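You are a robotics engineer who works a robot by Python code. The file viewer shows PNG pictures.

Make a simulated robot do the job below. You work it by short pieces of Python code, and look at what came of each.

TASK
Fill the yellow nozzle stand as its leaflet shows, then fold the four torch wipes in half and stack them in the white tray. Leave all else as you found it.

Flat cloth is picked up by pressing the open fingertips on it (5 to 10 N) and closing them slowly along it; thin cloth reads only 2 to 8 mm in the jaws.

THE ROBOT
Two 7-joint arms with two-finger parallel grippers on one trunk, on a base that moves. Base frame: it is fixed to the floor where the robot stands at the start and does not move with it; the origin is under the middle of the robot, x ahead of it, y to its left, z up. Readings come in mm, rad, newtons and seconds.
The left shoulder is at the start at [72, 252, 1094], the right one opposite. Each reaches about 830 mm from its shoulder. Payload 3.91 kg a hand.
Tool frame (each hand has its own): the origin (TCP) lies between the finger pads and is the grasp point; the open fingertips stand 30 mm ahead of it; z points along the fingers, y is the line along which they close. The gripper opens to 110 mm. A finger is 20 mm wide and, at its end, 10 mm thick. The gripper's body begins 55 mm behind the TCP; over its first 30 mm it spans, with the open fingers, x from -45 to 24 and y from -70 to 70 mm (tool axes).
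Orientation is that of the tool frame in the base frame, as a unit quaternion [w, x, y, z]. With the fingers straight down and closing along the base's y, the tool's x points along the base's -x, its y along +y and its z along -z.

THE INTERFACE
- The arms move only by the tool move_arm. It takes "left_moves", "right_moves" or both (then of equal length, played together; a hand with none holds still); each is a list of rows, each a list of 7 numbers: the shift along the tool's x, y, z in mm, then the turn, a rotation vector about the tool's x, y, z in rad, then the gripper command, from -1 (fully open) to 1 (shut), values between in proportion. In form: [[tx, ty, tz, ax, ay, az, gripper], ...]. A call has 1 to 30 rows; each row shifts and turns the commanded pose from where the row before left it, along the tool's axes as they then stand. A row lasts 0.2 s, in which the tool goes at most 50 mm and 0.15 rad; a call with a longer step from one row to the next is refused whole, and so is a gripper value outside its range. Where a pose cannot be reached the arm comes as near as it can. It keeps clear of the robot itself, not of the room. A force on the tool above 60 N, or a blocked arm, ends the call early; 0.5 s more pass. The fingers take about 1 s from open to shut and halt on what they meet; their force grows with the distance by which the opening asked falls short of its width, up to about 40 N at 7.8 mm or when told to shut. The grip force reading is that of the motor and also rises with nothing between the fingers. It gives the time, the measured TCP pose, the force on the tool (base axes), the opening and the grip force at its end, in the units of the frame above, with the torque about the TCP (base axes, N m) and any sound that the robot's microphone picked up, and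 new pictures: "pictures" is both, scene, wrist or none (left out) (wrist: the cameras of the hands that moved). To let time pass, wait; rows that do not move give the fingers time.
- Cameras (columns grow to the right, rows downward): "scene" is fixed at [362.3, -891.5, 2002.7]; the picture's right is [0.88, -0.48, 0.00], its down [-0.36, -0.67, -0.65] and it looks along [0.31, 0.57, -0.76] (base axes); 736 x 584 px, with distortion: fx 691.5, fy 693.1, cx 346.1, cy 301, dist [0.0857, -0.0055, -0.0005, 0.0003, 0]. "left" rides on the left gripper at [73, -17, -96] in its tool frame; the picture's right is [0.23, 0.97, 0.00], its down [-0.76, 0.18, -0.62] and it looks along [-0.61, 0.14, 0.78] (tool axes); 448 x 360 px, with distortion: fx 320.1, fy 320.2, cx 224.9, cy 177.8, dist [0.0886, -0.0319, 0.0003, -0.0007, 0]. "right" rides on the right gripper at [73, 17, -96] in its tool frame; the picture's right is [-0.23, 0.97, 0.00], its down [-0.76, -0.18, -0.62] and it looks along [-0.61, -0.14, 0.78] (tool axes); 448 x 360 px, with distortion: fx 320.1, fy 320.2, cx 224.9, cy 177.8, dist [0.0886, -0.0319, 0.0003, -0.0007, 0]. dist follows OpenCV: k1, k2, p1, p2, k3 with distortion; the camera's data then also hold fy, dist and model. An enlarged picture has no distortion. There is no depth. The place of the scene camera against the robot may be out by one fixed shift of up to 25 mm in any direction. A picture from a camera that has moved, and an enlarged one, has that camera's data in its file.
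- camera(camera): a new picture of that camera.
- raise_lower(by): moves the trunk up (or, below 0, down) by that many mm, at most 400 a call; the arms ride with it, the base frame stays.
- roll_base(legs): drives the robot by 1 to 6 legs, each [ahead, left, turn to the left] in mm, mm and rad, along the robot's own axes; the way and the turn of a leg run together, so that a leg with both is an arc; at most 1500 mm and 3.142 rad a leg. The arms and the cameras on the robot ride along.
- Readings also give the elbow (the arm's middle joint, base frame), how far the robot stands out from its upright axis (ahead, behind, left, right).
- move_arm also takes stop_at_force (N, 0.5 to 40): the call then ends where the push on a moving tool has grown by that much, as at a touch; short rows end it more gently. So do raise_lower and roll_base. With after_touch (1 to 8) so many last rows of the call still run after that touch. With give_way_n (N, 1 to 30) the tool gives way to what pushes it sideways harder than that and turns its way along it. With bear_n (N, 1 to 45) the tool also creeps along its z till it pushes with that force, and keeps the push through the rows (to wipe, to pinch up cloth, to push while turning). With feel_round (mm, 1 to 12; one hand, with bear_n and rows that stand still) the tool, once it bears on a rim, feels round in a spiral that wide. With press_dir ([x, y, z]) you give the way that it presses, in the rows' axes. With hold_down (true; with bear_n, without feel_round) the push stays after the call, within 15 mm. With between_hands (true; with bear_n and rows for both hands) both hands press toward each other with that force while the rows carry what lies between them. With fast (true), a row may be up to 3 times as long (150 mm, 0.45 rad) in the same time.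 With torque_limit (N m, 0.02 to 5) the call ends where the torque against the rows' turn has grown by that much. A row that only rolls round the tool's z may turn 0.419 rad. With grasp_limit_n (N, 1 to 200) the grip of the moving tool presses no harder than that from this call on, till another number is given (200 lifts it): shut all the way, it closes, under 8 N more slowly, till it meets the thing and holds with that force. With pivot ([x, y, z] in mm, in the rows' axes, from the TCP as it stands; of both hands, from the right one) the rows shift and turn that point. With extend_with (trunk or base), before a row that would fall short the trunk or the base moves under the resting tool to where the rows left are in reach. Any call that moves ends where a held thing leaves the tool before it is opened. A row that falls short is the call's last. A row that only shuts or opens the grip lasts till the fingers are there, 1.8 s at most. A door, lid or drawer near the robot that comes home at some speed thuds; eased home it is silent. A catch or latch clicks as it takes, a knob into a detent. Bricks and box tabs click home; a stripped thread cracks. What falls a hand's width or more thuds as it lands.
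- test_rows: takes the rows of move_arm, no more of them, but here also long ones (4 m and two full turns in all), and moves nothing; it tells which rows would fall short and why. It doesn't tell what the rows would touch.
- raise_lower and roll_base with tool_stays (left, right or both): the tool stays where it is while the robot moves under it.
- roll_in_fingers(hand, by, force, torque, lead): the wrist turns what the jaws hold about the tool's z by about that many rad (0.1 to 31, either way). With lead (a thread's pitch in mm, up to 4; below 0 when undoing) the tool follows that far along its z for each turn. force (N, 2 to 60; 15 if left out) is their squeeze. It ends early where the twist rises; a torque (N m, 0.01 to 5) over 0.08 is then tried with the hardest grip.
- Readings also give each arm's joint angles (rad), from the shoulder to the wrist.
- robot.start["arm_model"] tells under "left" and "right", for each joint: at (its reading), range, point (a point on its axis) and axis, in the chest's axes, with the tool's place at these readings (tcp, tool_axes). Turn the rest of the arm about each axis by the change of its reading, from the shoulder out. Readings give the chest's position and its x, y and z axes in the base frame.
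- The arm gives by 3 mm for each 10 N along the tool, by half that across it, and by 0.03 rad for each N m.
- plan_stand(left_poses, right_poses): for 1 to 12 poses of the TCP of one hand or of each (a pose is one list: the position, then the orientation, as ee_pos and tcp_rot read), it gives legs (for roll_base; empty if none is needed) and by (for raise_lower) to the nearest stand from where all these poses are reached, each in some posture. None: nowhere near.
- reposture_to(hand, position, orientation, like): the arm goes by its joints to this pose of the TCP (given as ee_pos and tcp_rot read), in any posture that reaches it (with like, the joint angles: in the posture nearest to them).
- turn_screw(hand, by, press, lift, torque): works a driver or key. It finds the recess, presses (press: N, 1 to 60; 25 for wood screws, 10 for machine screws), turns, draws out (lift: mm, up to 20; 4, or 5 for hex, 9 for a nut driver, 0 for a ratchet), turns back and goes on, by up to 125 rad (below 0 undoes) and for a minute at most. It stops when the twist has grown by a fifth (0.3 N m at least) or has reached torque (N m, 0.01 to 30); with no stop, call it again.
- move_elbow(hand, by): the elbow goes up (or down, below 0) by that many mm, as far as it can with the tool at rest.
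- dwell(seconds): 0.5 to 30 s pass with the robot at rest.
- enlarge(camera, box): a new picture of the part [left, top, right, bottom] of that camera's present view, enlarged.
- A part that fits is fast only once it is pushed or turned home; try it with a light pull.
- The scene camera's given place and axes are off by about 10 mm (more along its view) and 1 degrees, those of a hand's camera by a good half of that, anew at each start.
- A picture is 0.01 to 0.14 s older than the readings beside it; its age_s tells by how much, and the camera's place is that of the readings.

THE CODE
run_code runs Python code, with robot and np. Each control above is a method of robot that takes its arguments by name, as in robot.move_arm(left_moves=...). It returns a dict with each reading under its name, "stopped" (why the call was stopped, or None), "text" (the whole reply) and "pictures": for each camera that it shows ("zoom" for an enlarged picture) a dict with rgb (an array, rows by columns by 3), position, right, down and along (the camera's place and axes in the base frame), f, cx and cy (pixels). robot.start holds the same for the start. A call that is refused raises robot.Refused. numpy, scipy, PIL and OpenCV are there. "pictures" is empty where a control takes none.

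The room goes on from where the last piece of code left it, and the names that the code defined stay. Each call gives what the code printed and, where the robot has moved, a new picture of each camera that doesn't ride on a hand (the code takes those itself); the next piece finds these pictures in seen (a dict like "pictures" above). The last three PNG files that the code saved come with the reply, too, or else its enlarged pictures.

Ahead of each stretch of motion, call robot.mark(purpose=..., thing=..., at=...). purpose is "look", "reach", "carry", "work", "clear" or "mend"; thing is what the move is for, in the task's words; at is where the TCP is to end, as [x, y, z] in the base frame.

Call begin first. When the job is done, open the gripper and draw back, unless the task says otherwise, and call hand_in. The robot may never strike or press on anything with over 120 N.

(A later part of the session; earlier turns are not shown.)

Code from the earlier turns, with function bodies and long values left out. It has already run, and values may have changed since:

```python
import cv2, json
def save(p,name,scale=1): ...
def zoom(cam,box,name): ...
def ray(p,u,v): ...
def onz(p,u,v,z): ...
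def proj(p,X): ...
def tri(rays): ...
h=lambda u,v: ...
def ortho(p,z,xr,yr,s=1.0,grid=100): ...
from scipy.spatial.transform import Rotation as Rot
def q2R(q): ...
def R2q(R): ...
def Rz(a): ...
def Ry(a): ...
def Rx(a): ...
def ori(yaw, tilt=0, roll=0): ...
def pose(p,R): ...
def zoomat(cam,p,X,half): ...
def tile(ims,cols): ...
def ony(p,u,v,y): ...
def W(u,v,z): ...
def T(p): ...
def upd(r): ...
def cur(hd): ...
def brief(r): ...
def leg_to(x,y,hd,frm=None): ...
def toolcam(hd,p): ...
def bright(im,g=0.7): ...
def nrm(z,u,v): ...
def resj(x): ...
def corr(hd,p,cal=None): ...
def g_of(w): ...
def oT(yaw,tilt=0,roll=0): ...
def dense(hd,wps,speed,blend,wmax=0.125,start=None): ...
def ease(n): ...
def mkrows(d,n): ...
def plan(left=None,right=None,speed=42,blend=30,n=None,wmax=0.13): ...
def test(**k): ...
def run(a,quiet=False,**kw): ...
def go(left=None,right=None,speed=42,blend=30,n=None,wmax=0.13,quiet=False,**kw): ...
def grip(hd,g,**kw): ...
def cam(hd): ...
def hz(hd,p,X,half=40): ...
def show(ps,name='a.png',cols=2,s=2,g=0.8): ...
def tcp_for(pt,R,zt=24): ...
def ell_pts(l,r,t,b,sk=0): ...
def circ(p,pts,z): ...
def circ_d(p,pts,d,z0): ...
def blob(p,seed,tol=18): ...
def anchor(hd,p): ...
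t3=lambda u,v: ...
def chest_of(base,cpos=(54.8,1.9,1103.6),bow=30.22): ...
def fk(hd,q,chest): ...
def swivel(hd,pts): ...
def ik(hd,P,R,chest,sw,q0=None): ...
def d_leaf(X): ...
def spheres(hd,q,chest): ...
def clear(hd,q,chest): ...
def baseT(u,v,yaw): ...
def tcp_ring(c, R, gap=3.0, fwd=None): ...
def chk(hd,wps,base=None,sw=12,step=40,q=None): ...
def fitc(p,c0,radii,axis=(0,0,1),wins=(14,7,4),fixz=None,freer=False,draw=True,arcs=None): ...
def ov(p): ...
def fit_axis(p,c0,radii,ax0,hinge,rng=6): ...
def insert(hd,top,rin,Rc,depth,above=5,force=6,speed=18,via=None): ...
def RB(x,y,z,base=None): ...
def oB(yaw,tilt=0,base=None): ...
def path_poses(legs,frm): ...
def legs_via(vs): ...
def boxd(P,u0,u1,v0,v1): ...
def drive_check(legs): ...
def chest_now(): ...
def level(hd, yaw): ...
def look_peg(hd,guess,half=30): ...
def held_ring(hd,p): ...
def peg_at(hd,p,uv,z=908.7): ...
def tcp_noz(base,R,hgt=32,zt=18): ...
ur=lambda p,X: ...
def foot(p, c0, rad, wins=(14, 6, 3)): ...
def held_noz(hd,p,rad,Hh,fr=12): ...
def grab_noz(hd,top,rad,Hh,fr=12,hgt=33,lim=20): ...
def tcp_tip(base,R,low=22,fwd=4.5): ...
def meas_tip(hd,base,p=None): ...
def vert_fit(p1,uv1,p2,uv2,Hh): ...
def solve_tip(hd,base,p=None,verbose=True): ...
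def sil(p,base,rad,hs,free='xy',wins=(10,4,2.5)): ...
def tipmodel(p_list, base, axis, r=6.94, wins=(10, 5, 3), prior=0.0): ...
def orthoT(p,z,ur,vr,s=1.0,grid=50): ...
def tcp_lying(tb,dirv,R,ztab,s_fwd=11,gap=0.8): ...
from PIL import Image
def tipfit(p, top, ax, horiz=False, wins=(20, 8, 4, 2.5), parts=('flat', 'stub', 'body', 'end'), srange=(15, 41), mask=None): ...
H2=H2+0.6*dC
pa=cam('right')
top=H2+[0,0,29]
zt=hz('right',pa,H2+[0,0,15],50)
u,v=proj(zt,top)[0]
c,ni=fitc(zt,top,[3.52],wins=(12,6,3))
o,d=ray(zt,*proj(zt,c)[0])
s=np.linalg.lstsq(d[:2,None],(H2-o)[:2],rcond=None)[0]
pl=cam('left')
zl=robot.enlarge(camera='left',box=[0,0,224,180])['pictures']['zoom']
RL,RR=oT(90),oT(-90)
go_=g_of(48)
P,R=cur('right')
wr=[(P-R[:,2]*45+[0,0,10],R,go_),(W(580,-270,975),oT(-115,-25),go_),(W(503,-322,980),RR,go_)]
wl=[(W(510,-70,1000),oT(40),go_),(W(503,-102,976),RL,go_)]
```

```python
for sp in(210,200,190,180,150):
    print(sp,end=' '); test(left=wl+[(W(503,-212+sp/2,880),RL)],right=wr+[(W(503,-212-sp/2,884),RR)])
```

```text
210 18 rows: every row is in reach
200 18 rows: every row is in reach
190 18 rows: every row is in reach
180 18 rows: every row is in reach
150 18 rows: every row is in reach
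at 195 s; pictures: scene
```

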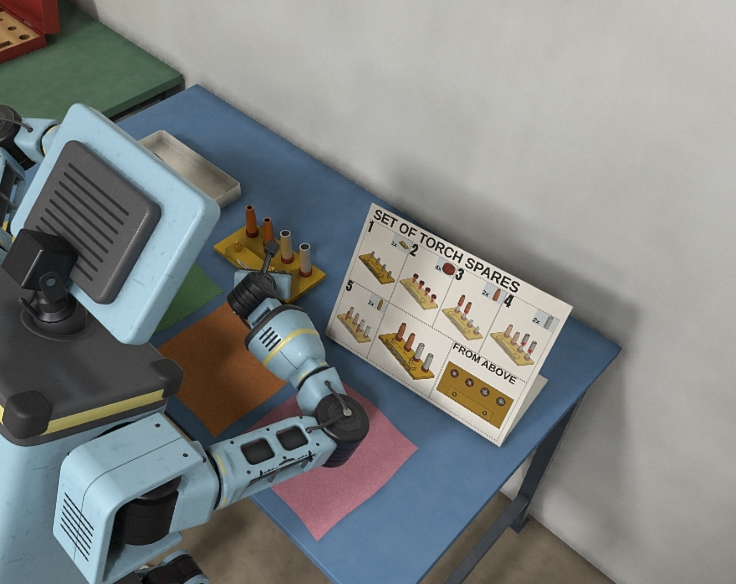

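```python
z=robot.enlarge(camera='scene',box=[215,225,325,312])['pictures']['zoom']
P,R=cur('right'); im=np.ascontiguousarray(z['rgb']).copy()
cp=np.array([73,17,-96.]); al=np.array([-.61,-.14,.78]); dn=np.array([-.76,-.18,-.62]); rt=np.array([-.23,.97,0])
B=np.array([cp-al*a+dn*b+rt*c for a in(0,25) for b in(-12,12) for c in(-12,12)])
uv=proj(z,P+B@R.T)
for i in range(8):
    for j in range(i):
        if bin(i^j).count('1')==1: cv2.line(im,tuple(uv[i].astype(int)),tuple(uv[j].astype(int)),(255,0,0),1)
Image.fromarray(np.hstack([bright(np.asarray(z['rgb']),.6),bright(im,.6)])).save('a.png'); print(B[:,0].max())
```

```text
100.13000000000001
at 195 s; pictures: a.png
```

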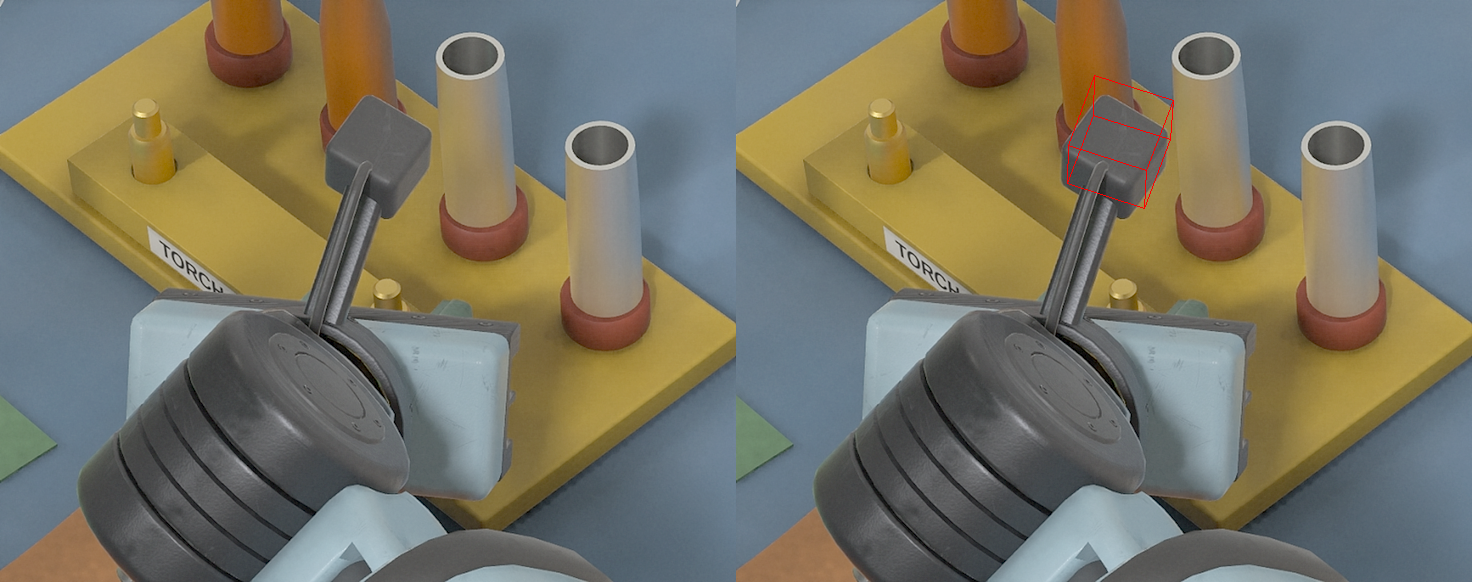

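```python
def handpts(hd,P,R):
    sg=-1 if hd=='left' else 1
    S=[((83,19*sg,-107),18),((50,12*sg,-115),10),((0,0,-135),50),((-35,0,-105),30),((0,45,-75),36),((0,-45,-75),36),((-15,0,-75),34),((0,0,-35),28),((0,0,10),22),((0,0,-200),60)]
    return np.array([P+R@np.array(p,float) for p,_ in S]),np.array([r for _,r in S])
def hands_gap(a):
    st={hd:cur(hd) for hd in('left','right')}; o=[]
    for i in range(len(list(a.values())[0])):
        for hd in st:
            if hd+'_moves' in a:
                r=np.array(a[hd+'_moves'][i]); P,R=st[hd]; st[hd]=(P+R@r[:3],R@Rot.from_rotvec(r[3:6]).as_matrix())
        A,ra=handpts('left',*st['left']); B,rb=handpts('right',*st['right']); o.append(round((np.linalg.norm(A[:,None]-B[None],axis=2)-ra[:,None]-rb[None]).min()))
    return o
P,R=cur('right')
wr=[(P-R[:,2]*45+[0,0,10],R,g_of(36)),(W(580,-275,975),oT(-115,-25),go_),(W(503,-328,984),RR,go_)]
wl=[(W(510,-65,1000),oT(40),go_),(W(501,-100,980),RL,go_)]
a=plan(left=wl,right=wr); g=hands_gap(a); print(g)
if min(g)>15:
    robot.mark(purpose='reach',thing='orange torch wipe',at=[float(x) for x in W(503,-325,884)])
    r=run(a); pl=cam('left'); pr=cam('right'); show([pl,pr])
```

```text
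[91, 78, 69, 70, 75, 83, 93, 106, 103, 95, 84, 60, 40, 29, 26]
t 198.5 stopped: None base [185.0, -179.6, 0.292]
left T [ 500.91 -100.67  980.3 ] F [0.1, 0.0, -0.4] open 49.4 gf 0.0 elbowT [ 454.07  201.12 1217.  ] q [2.57, 0.65, -1.82, 2.23, -1.25, 1.39, -0.06]
right T [ 501.55 -327.17  984.1 ] F [-0.8, 0.2, -0.3] open 46.7 gf 0.0 elbowT [ 487.   -630.99 1114.9 ] q [2.14, 0.55, -1.35, 2.16, -1.4, 1.75, 0.05]
  > left joints allow a turn about the tool's z of: [2.967, -3.142]
  > right joints allow a turn about the tool's z of: [2.967, -2.967]
  > stops so far: 1
at 198 s; pictures: scene, a.png
```

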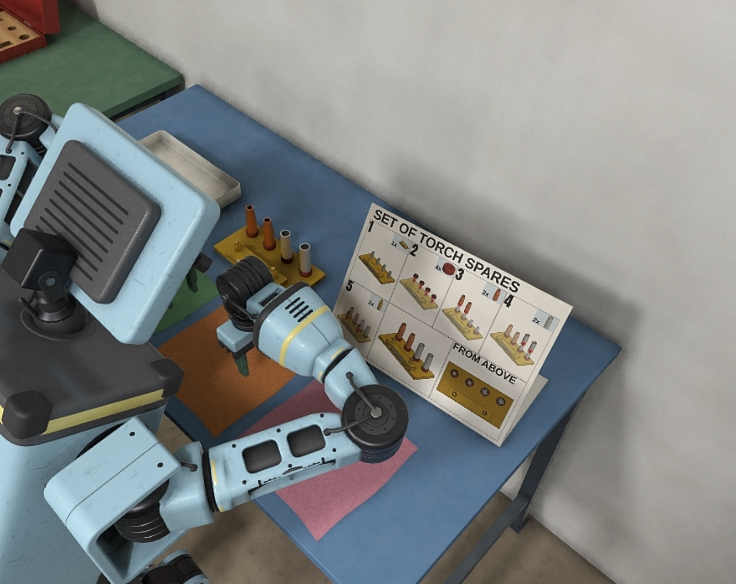

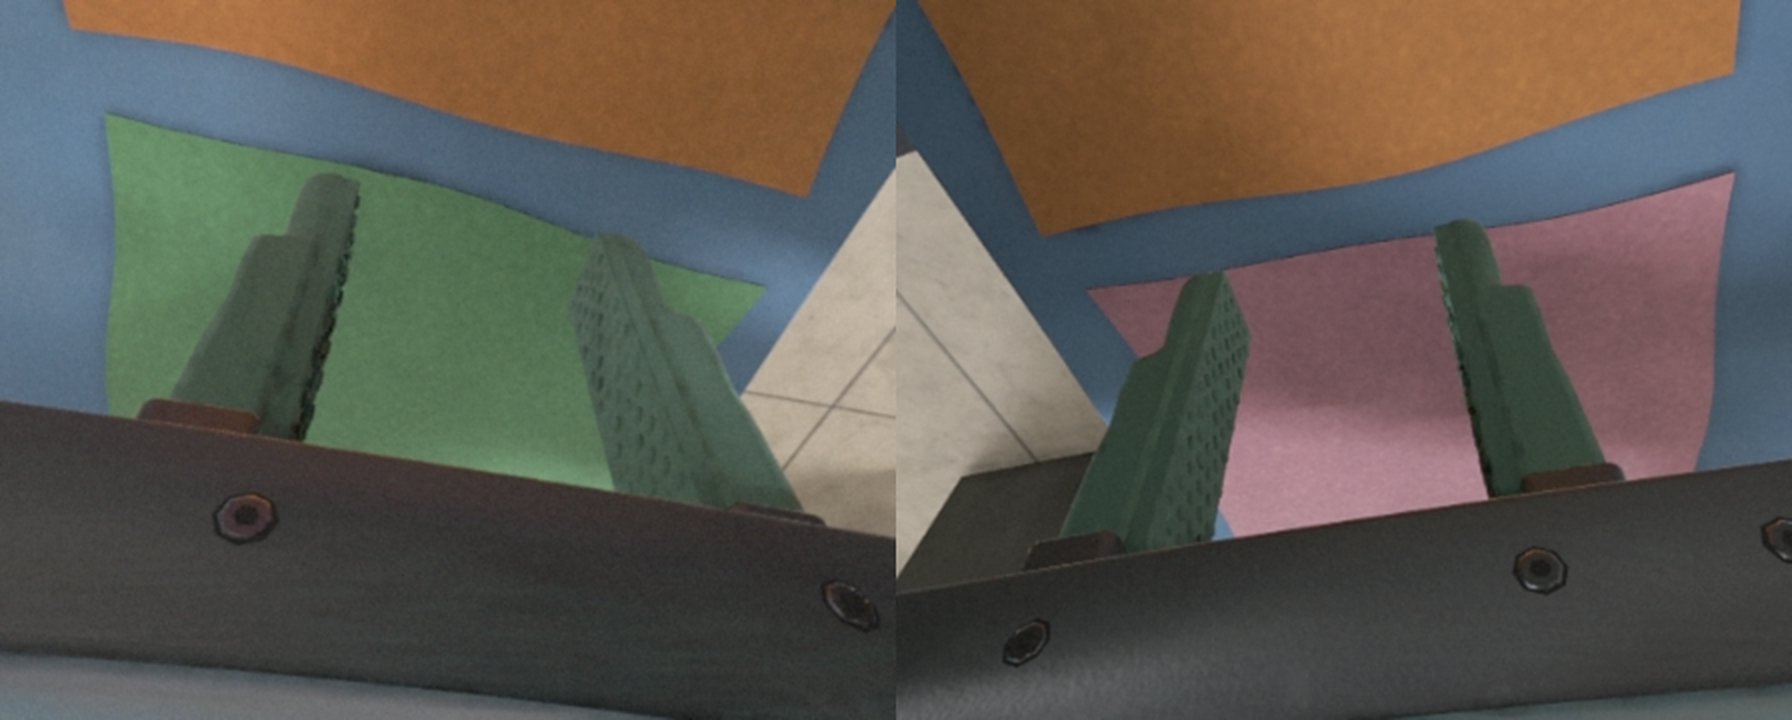

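```python
ZL,ZR=851.5,855.5
f=lambda p,z,pts:[T(onz(p,*h(*q),z)) for q in pts]
A=f(pl,ZL,[(70,28),(200,44),(300,68),(400,97),(450,113),(500,128),(650,162),(808,196)]); print(np.array(A),np.linalg.norm(A[0]-A[-1]),(A[0]+A[-1])/2)
B=f(pr,ZR,[(1734-896,72),(1600-896,110),(1500-896,146),(1400-896,176),(1300-896,193),(1150-896,212),(1044-896,235)]); print(np.array(B),np.linalg.norm(B[0]-B[-1]),(B[0]+B[-1])/2)
print('green right',f(pl,ZL,[(106,114),(766,286)]),'pink left',f(pr,ZR,[(1734-896,172),(1088-896,289)]))
Image.fromarray(np.hstack([orthoT(pl,ZL,(340,680),(-200,120),2.0),orthoT(pr,ZR,(340,680),(-540,-220),2.0)])).save('a.png')
```

```text
[[625.45 -93.01 851.5 ]
 [587.51 -97.96 851.5 ]
 [556.85 -98.33 851.5 ]
 [524.1  -96.97 851.5 ]
 [506.81 -95.69 851.5 ]
 [489.03 -94.61 851.5 ]
 [434.24 -94.41 851.5 ]
 [373.95 -94.2  851.5 ]] 251.4965741823473 [499.7 -93.6 851.5]
[[ 630.72 -337.57  855.5 ]
 [ 589.6  -339.25  855.5 ]
 [ 556.08 -343.42  855.5 ]
 [ 519.93 -345.91  855.5 ]
 [ 482.61 -343.86  855.5 ]
 [ 425.54 -338.71  855.5 ]
 [ 382.55 -338.94  855.5 ]] 248.1704797573947 [ 506.64 -338.26  855.5 ]
green right [array([618.1 , -68.63, 851.5 ]), array([368.4 , -56.46, 851.5 ])] pink left [array([ 635.66, -373.07,  855.5 ]), array([ 387.08, -364.83,  855.5 ])]
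at 198 s; pictures: a.png
```

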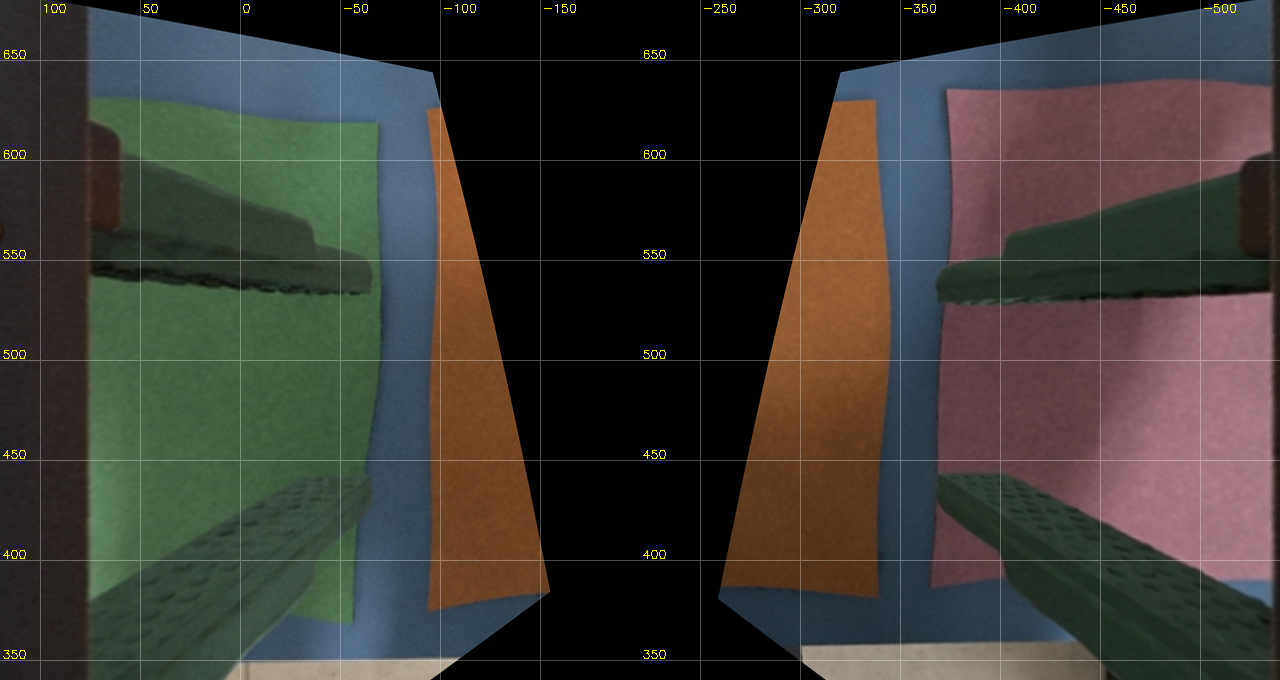

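```python
gl=W(500.0,-110,ZL+30); gr=W(506.8,-330.5,ZR+30)
r=go(left=[(gl+[0,0,25],RL,go_),(gl+[0,0,5],RL,go_)],right=[(gr+[0,0,25],RR,go_),(gr+[0,0,5],RR,go_)],speed=35,blend=10,grasp_limit_n=200)
pl=cam('left'); pr=cam('right'); anchor('left',pl); anchor('right',pr)
print(T(pl['Pt']),T(pr['Pt']))
show([pl,pr])
```

```text
t 200.0 stopped: None base [185.0, -179.6, 0.292]
left T [ 499.33 -109.61  886.2 ] F [0.0, 0.1, -0.7] open 49.4 gf 0.0 elbowT [ 480.86  183.39 1172.  ] q [2.4, 0.58, -1.96, 2.25, -1.51, 1.25, 0.04]
right T [ 506.48 -330.83  890.3 ] F [-0.5, 0.1, -0.5] open 46.7 gf 0.1 elbowT [ 482.49 -635.64 1061.8 ] q [1.98, 0.57, -1.49, 2.18, -1.65, 1.65, 0.02]
  > left joints allow a turn about the tool's z of: [2.967, -2.967]
  > right joints allow a turn about the tool's z of: [2.967, -2.967]
  > stops so far: 1
[ 501.58 -109.34  886.35] [ 507.09 -330.04  890.33]
at 200 s; pictures: scene, a.png
```

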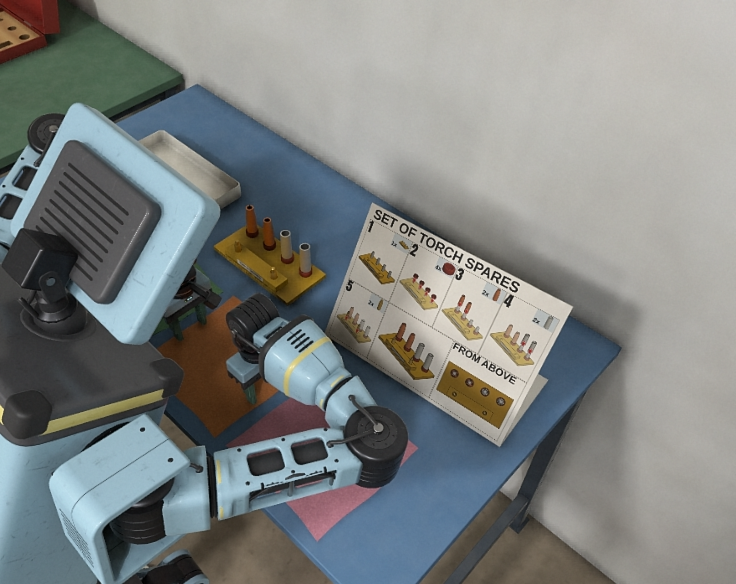

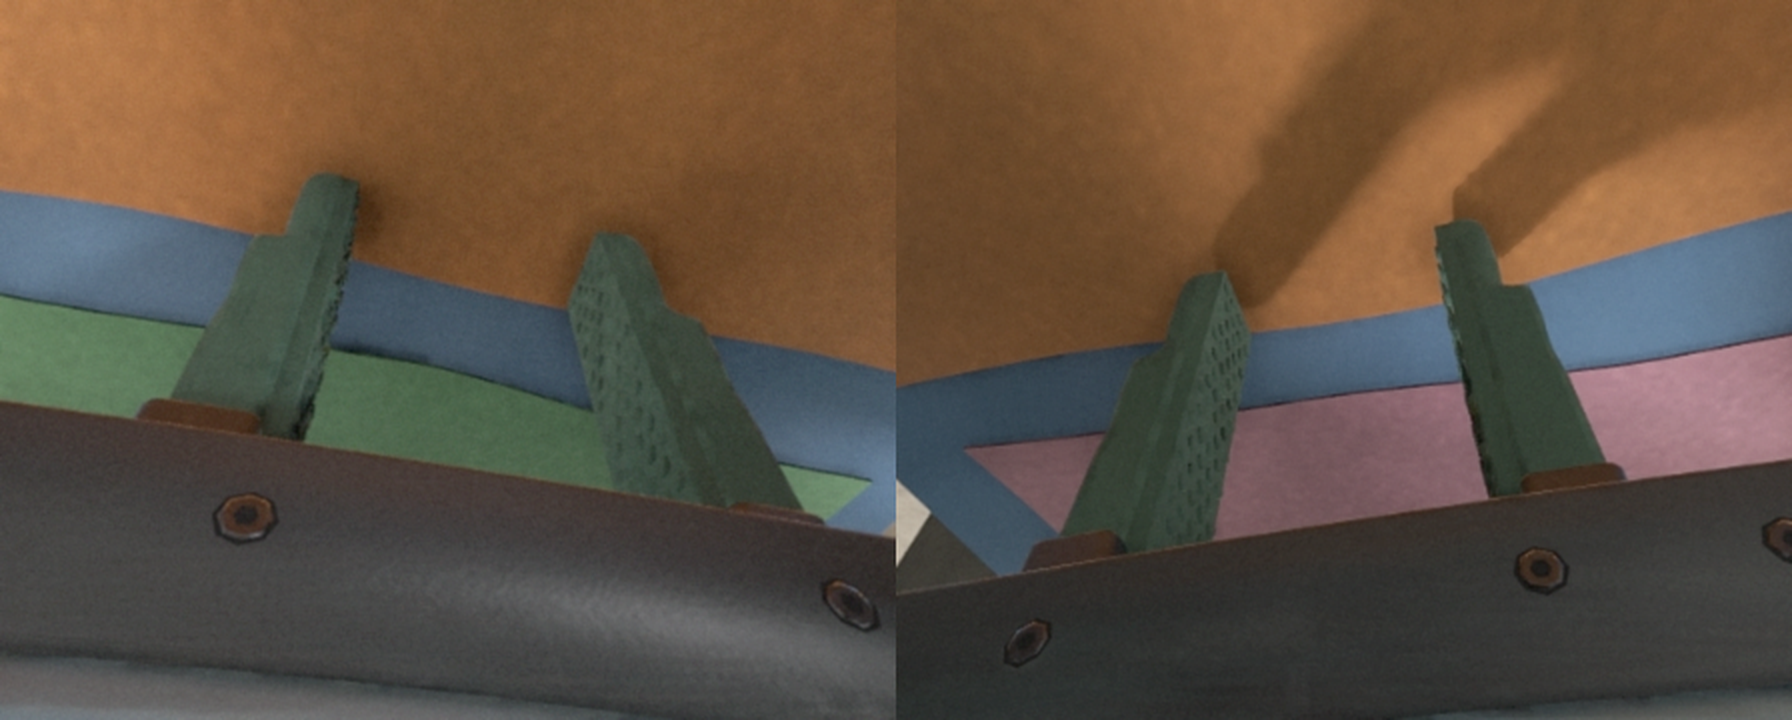

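```python
def corr_row(hd,tg,R,dz,g):
    P,R0=cur(hd); d=tg-P; d[2]=dz
    return [float(x) for x in list(R0.T@d)+list(Rot.from_matrix(R0.T@R).as_rotvec())+[g]]
st=lambda g:[0,0,0,0,0,0,float(g)]
robot.mark(purpose='work',thing='orange torch wipe (pinch on its centre line)',at=[float(x) for x in gr])
r=run({'left_moves':[corr_row('left',gl,RL,-2,go_)]+[st(go_)]*3,'right_moves':[corr_row('right',gr,RR,-2,go_)]+[st(go_)]*3},bear_n=7)
print(r['text'])
```

```text
t 201.0 stopped: None base [184.9, -179.6, 0.292]
left T [ 498.01 -110.14  882.4 ] F [-0.1, 1.7, 8.6] open 47.9 gf 0.4 elbowT [ 482.71  182.59 1169.1 ] q [2.39, 0.58, -1.96, 2.24, -1.51, 1.24, 0.04]
right T [ 506.48 -331.14  884.6 ] F [-1.1, -0.6, 6.9] open 46.7 gf 0.0 elbowT [ 480.13 -639.09 1057.  ] q [1.96, 0.58, -1.5, 2.19, -1.67, 1.63, 0.02]
  > left joints allow a turn about the tool's z of: [2.967, -2.967]
  > right joints allow a turn about the tool's z of: [2.967, -2.967]
  > stops so far: 1
time: 201.0
left_ee_pos: [508.0, 45.6, 882.4]
left_tcp_rot: [0.001, 0.807, -0.591, 0.0]
left_force: [-0.1, 1.7, 8.6]
left_mean force: [0.39, 1.78, 6.8]
left_wrist_torque: [0.0, 0.01, -0.05]
left_opening: 47.9
left_gripper_force: 0.4
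left_joint angles: [2.389, 0.581, -1.96, 2.243, -1.511, 1.244, 0.044]
left_elbow: [404.9, 320.0, 1169.1]
right_ee_pos: [582.9, -162.5, 884.6]
right_tcp_rot: [0.0, 0.591, 0.806, 0.003]
right_force: [-1.1, -0.6, 6.9]
right_mean force: [-0.86, -0.65, 5.39]
right_wrist_torque: [-0.03, -0.16, -0.01]
right_opening: 46.7
right_gripper_force: 0.0
right_joint angles: [1.96, 0.583, -1.497, 2.185, -1.669, 1.63, 0.016]
right_elbow: [650.9, -464.0, 1057.0]
left joints allow a turn about the tool's z of: [2.967, -2.967]
right joints allow a turn about the tool's z of: [2.967, -2.967]
trunk travel left (down, up): [-359.0, 155.0]
robot x, y, heading: [184.9, -179.6, 0.292]
stands out: [440.0, 300.0, 480.0, 480.0]
chest position: [235.3, -162.0, 1105.1]
chest axes: [[0.8278, 0.2519, -0.5013], [-0.2911, 0.9567, 0.0], [0.4796, 0.146, 0.8653]]
stops so far: 1
at 201 s; pictures: scene
```

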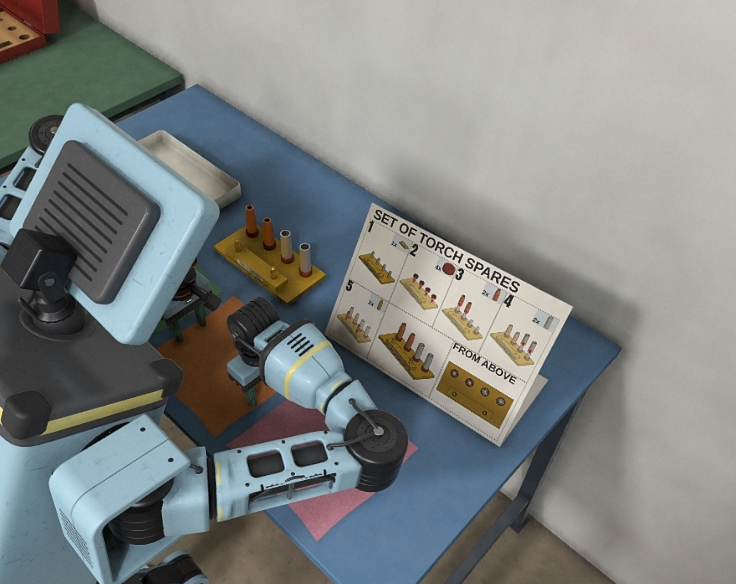

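```python
pl=cam('left'); pr=cam('right')
zs=[]
for hd,p in(('left',pl),('right',pr)):
    for s in(-1,1): zs.append(hz(hd,p,p['Pt']+p['Rt']@np.array([6,s*28,30]),35))
    print(hd,T(p['Pt']),'tool y z-comp',p['Rt'][2,1],cur(hd)[1][2,1],'tool x z-comp',p['Rt'][2,0],cur(hd)[1][2,0])
np.set_printoptions(precision=4); print(pl['Rt'][2],pr['Rt'][2]); np.set_printoptions(precision=2)
show(zs)
```

```text
left [ 500.28 -109.9   882.41] tool y z-comp 0.0009039045123237361 0.0016131434208435328 tool x z-comp -0.0019174927726488661 0.0011813726911010258
right [ 507.2  -330.36  884.5 ] tool y z-comp 0.0033383701254790857 0.004841199448207375 tool x z-comp 0.006372338458165625 0.0035498124986235217
[-0.0019  0.0009 -1.0001] [ 0.0064  0.0033 -0.9999]
at 201 s; pictures: a.png
```

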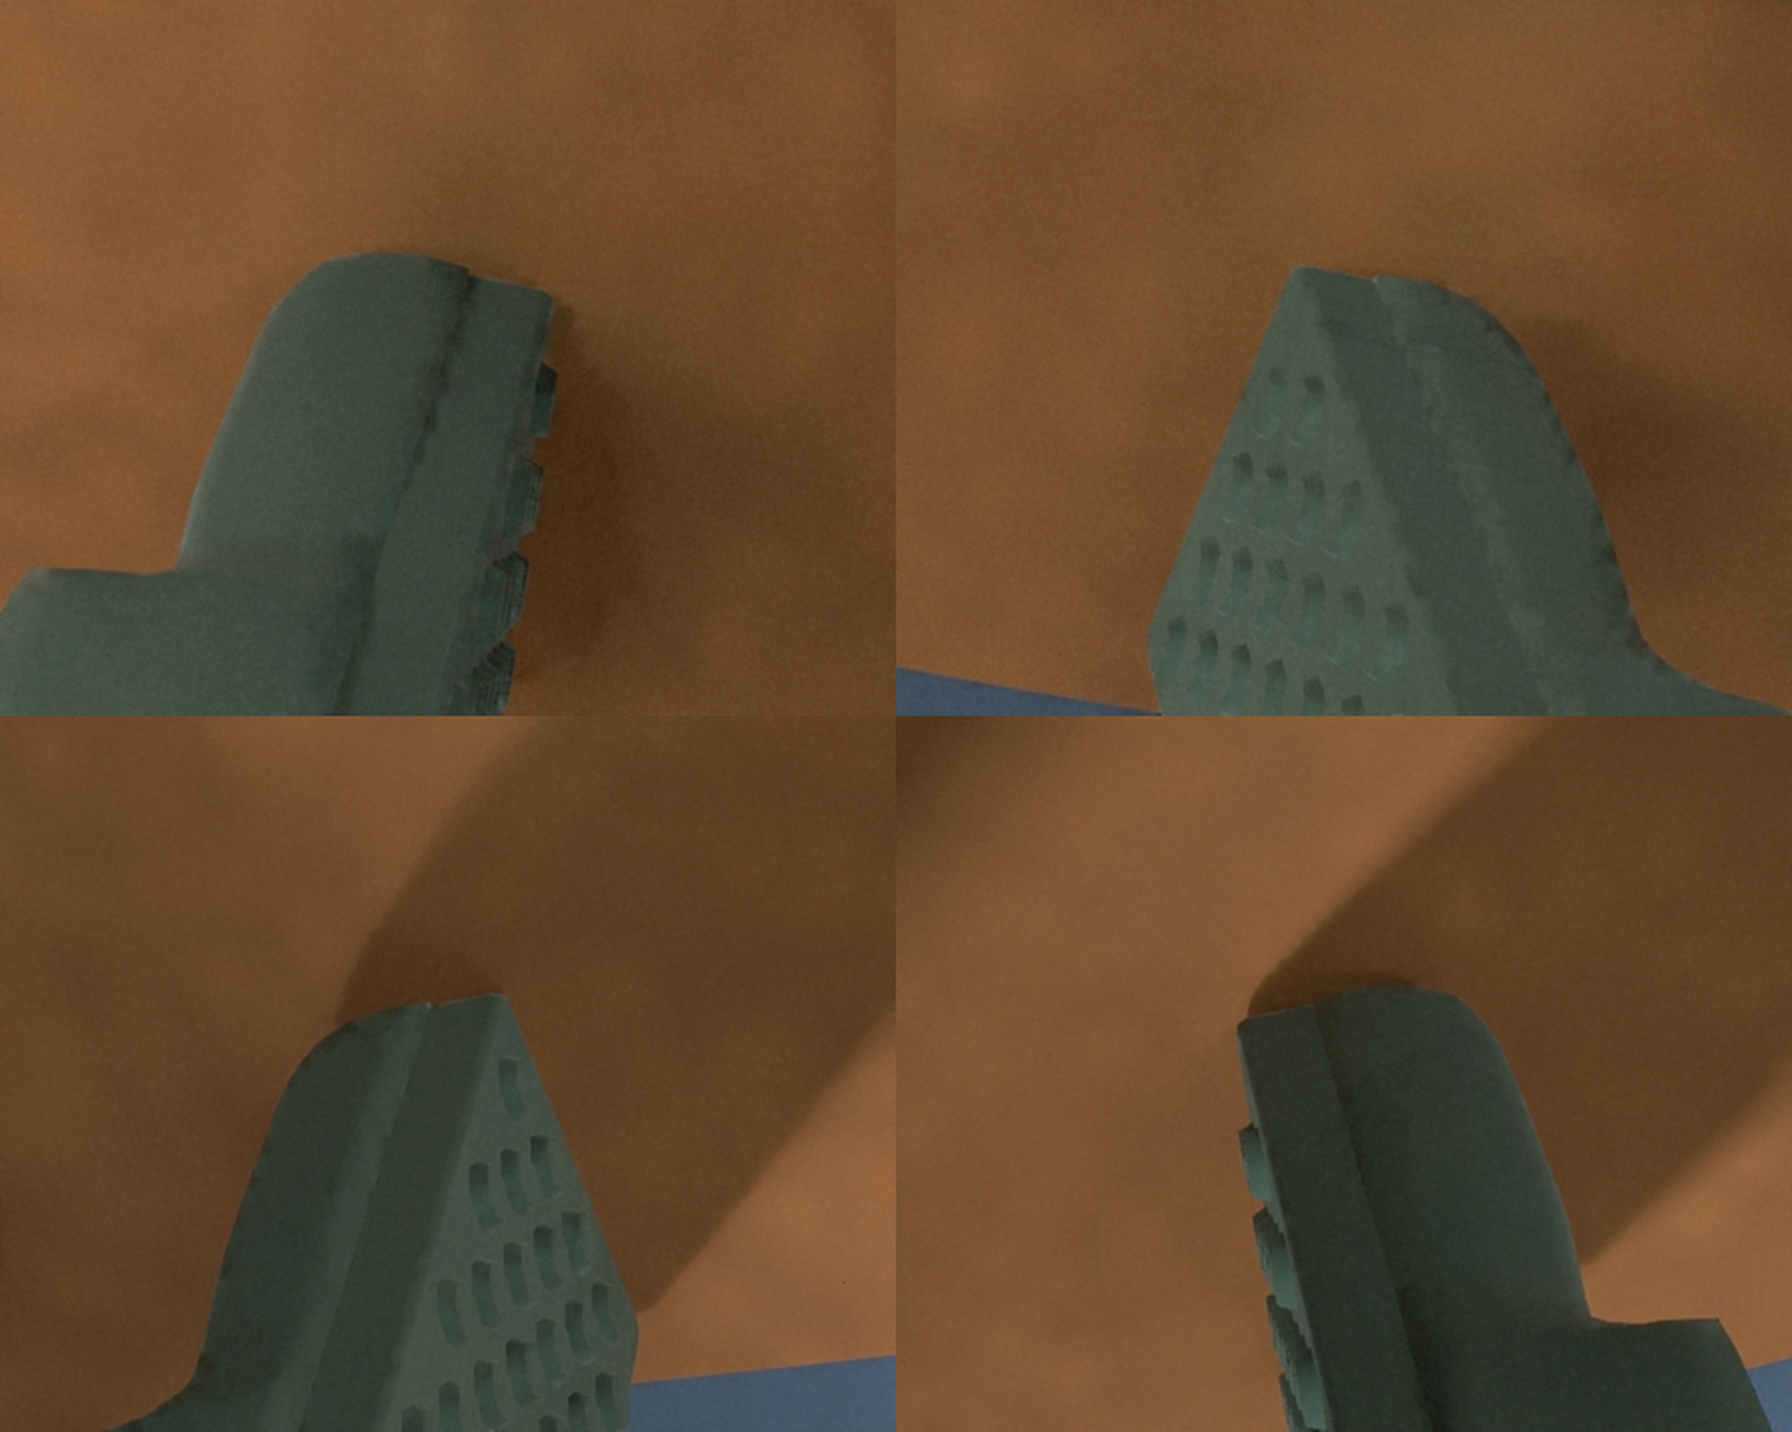

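```python
ws=[48,48,42,36,30,24]
L=[st(g_of(w)) for w in ws]; Rr=[st(g_of(min(w,47))) for w in ws]; Rr[0][3]=-0.005
r=run({'left_moves':L,'right_moves':Rr},bear_n=7); print(r['left_wrist_torque'],r['right_wrist_torque'])
pl=cam('left'); pr=cam('right'); show([pl,pr]); z=zoom('scene',[130,280,350,455],'b.png')
```

```text
t 203.2 stopped: None base [185.0, -179.6, 0.292]
left T [ 497.7  -110.46  882.4 ] F [-0.2, 1.3, 7.6] open 22.8 gf 1.9 elbowT [ 482.77  182.47 1168.  ] q [2.39, 0.58, -1.96, 2.24, -1.51, 1.25, 0.04]
right T [ 506.16 -330.83  884.5 ] F [-0.3, -0.5, 6.8] open 23.6 gf 1.6 elbowT [ 480.5  -638.27 1056.8 ] q [1.96, 0.58, -1.5, 2.19, -1.67, 1.63, 0.02]
  > left joints allow a turn about the tool's z of: [2.967, -2.967]
  > right joints allow a turn about the tool's z of: [2.967, -2.967]
  > stops so far: 1
[0.05, -0.02, 0.0] [-0.08, -0.07, 0.01]
at 203 s; pictures: scene, a.png, b.png
```

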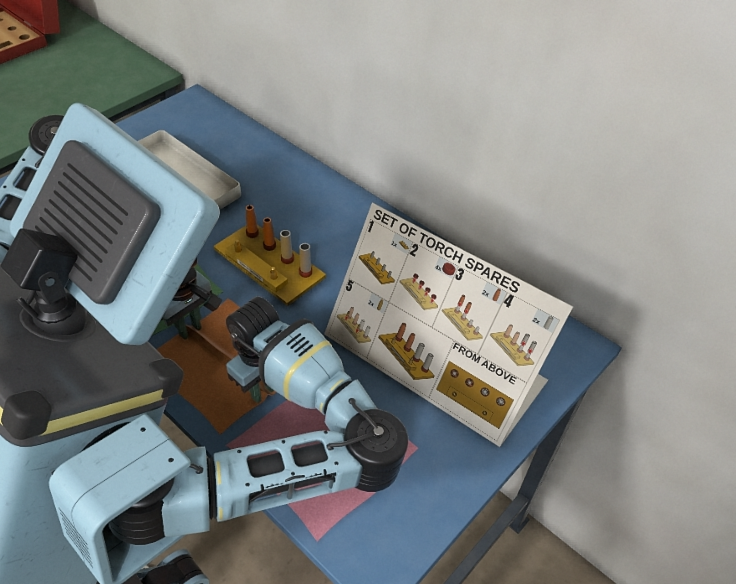

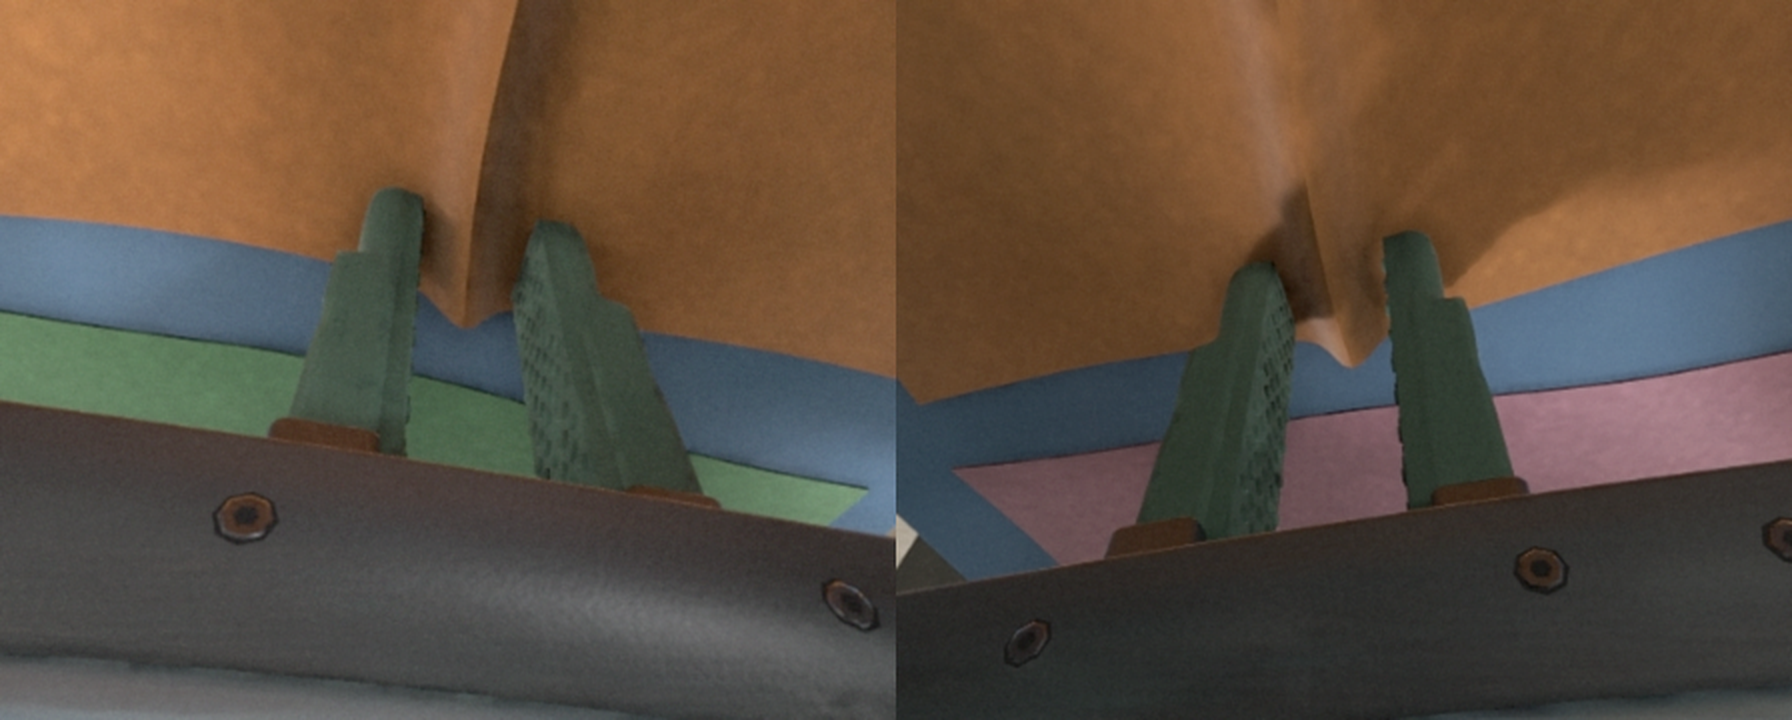

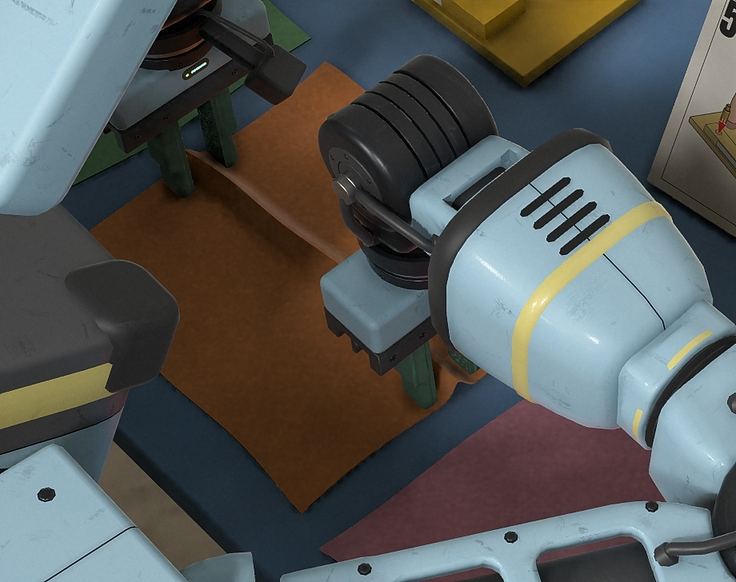

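```python
ws=[18,12,6,0,0,0]
L=[st(g_of(w)) for w in ws]
r=run({'left_moves':L,'right_moves':L},bear_n=7); print(r['left_wrist_torque'],r['right_wrist_torque'])
pl=cam('left'); pr=cam('right'); show([pl,pr])
```

```text
t 205.4 stopped: None base [185.0, -179.6, 0.292]
left T [ 497.86 -110.62  882.4 ] F [0.1, -0.3, 7.1] open 2.3 gf 35.4 elbowT [ 482.77  182.47 1168.  ] q [2.39, 0.58, -1.96, 2.24, -1.51, 1.25, 0.05]
right T [ 506.28 -330.77  884.5 ] F [-0.5, -0.2, 6.8] open 2.3 gf 38.6 elbowT [ 480.5  -638.27 1056.8 ] q [1.96, 0.58, -1.5, 2.19, -1.67, 1.63, 0.02]
  > left joints allow a turn about the tool's z of: [2.967, -2.967]
  > right joints allow a turn about the tool's z of: [2.967, -2.967]
  > stops so far: 1
[-0.07, 0.05, 0.02] [-0.04, -0.06, 0.01]
at 205 s; pictures: scene, a.png
```

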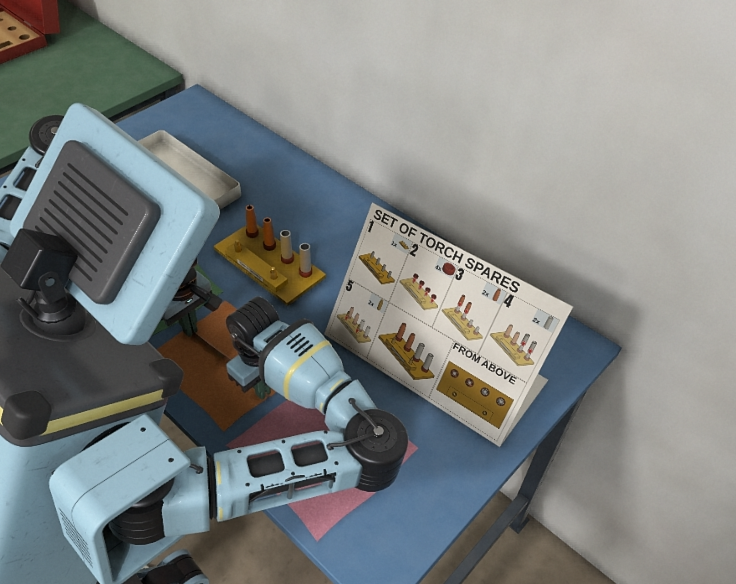

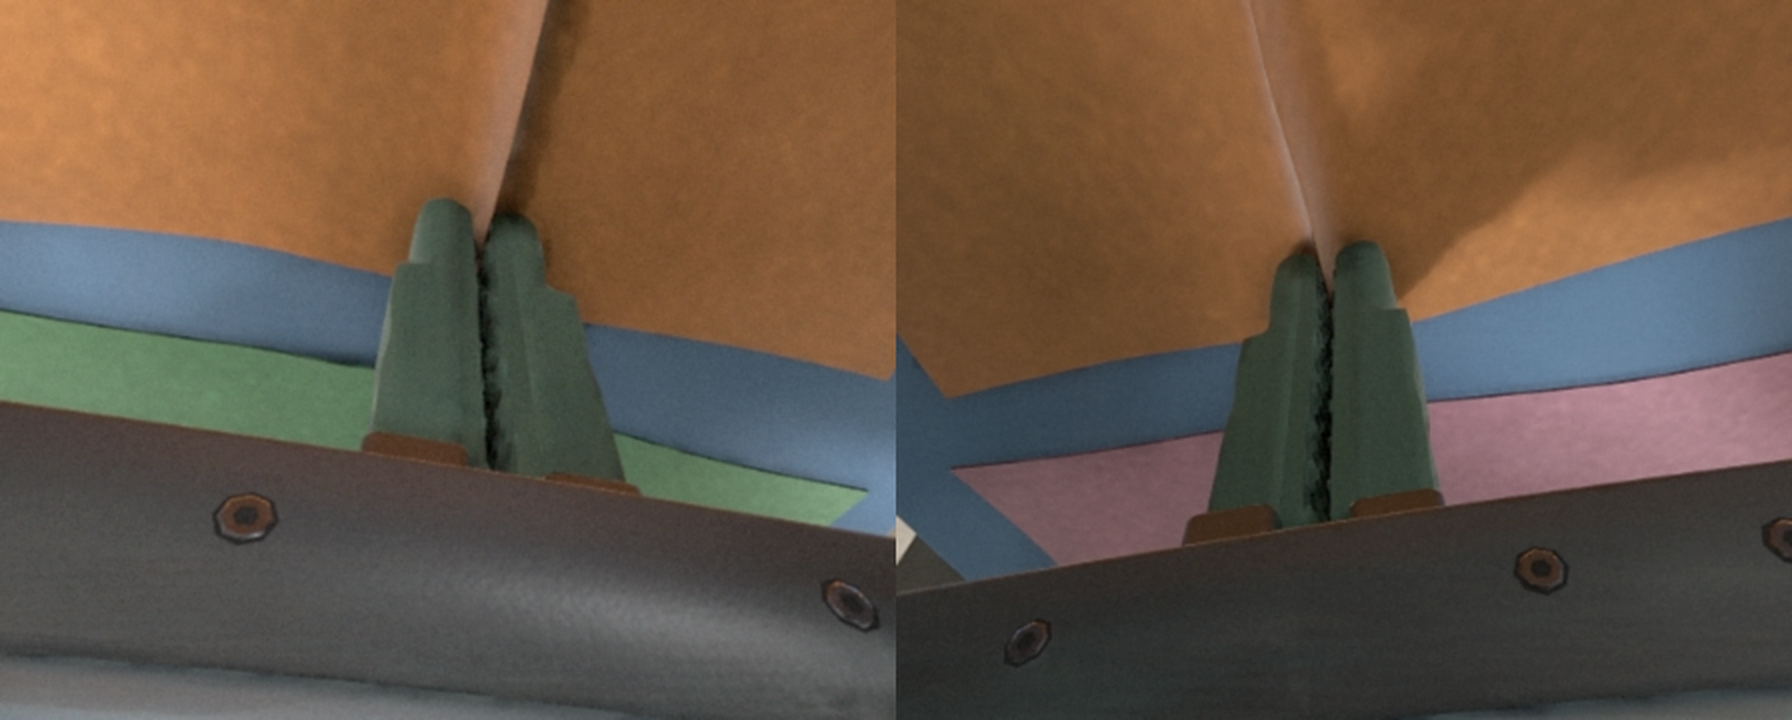

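```python
print('near corners now',T(onz(pl,*h(890,379),852.4)),T(onz(pr,*h(946-896,396),854.5)))
PL,PR=pl['Pt'].copy(),pr['Pt'].copy(); anchor('left',pl); anchor('right',pr)
robot.mark(purpose='work',thing='orange torch wipe (fold in half by lifting its centre line)',at=[float(x) for x in PR+[0,0,165]])
r=go(left=[(PL+[0,0,165],RL,1.0)],right=[(PR+[0,0,165],RR,1.0)],speed=24)
pl=cam('left'); pr=cam('right'); show([pl,pr]); z=zoom('scene',[110,230,350,420],'b.png')
```

```text
near corners now [390.66 -96.81 852.4 ] [ 402.44 -339.49  854.5 ]
t 207.7 stopped: None base [185.0, -179.6, 0.292]
left T [ 498.48 -109.97 1045.  ] F [0.2, -0.2, -0.5] open 2.3 gf 35.6 elbowT [ 444.28  193.73 1245.  ] q [2.66, 0.62, -1.72, 2.14, -1.08, 1.49, -0.1]
right T [ 506.51 -330.73 1045.6 ] F [-0.7, 0.6, -0.5] open 2.3 gf 38.7 elbowT [ 476.59 -630.73 1174.  ] q [2.34, 0.55, -1.38, 2.08, -1.23, 1.75, -0.0]
  > left joints allow a turn about the tool's z of: [2.967, -3.142]
  > right joints allow a turn about the tool's z of: [3.142, -2.967]
  > stops so far: 1
at 208 s; pictures: scene, a.png, b.png
```

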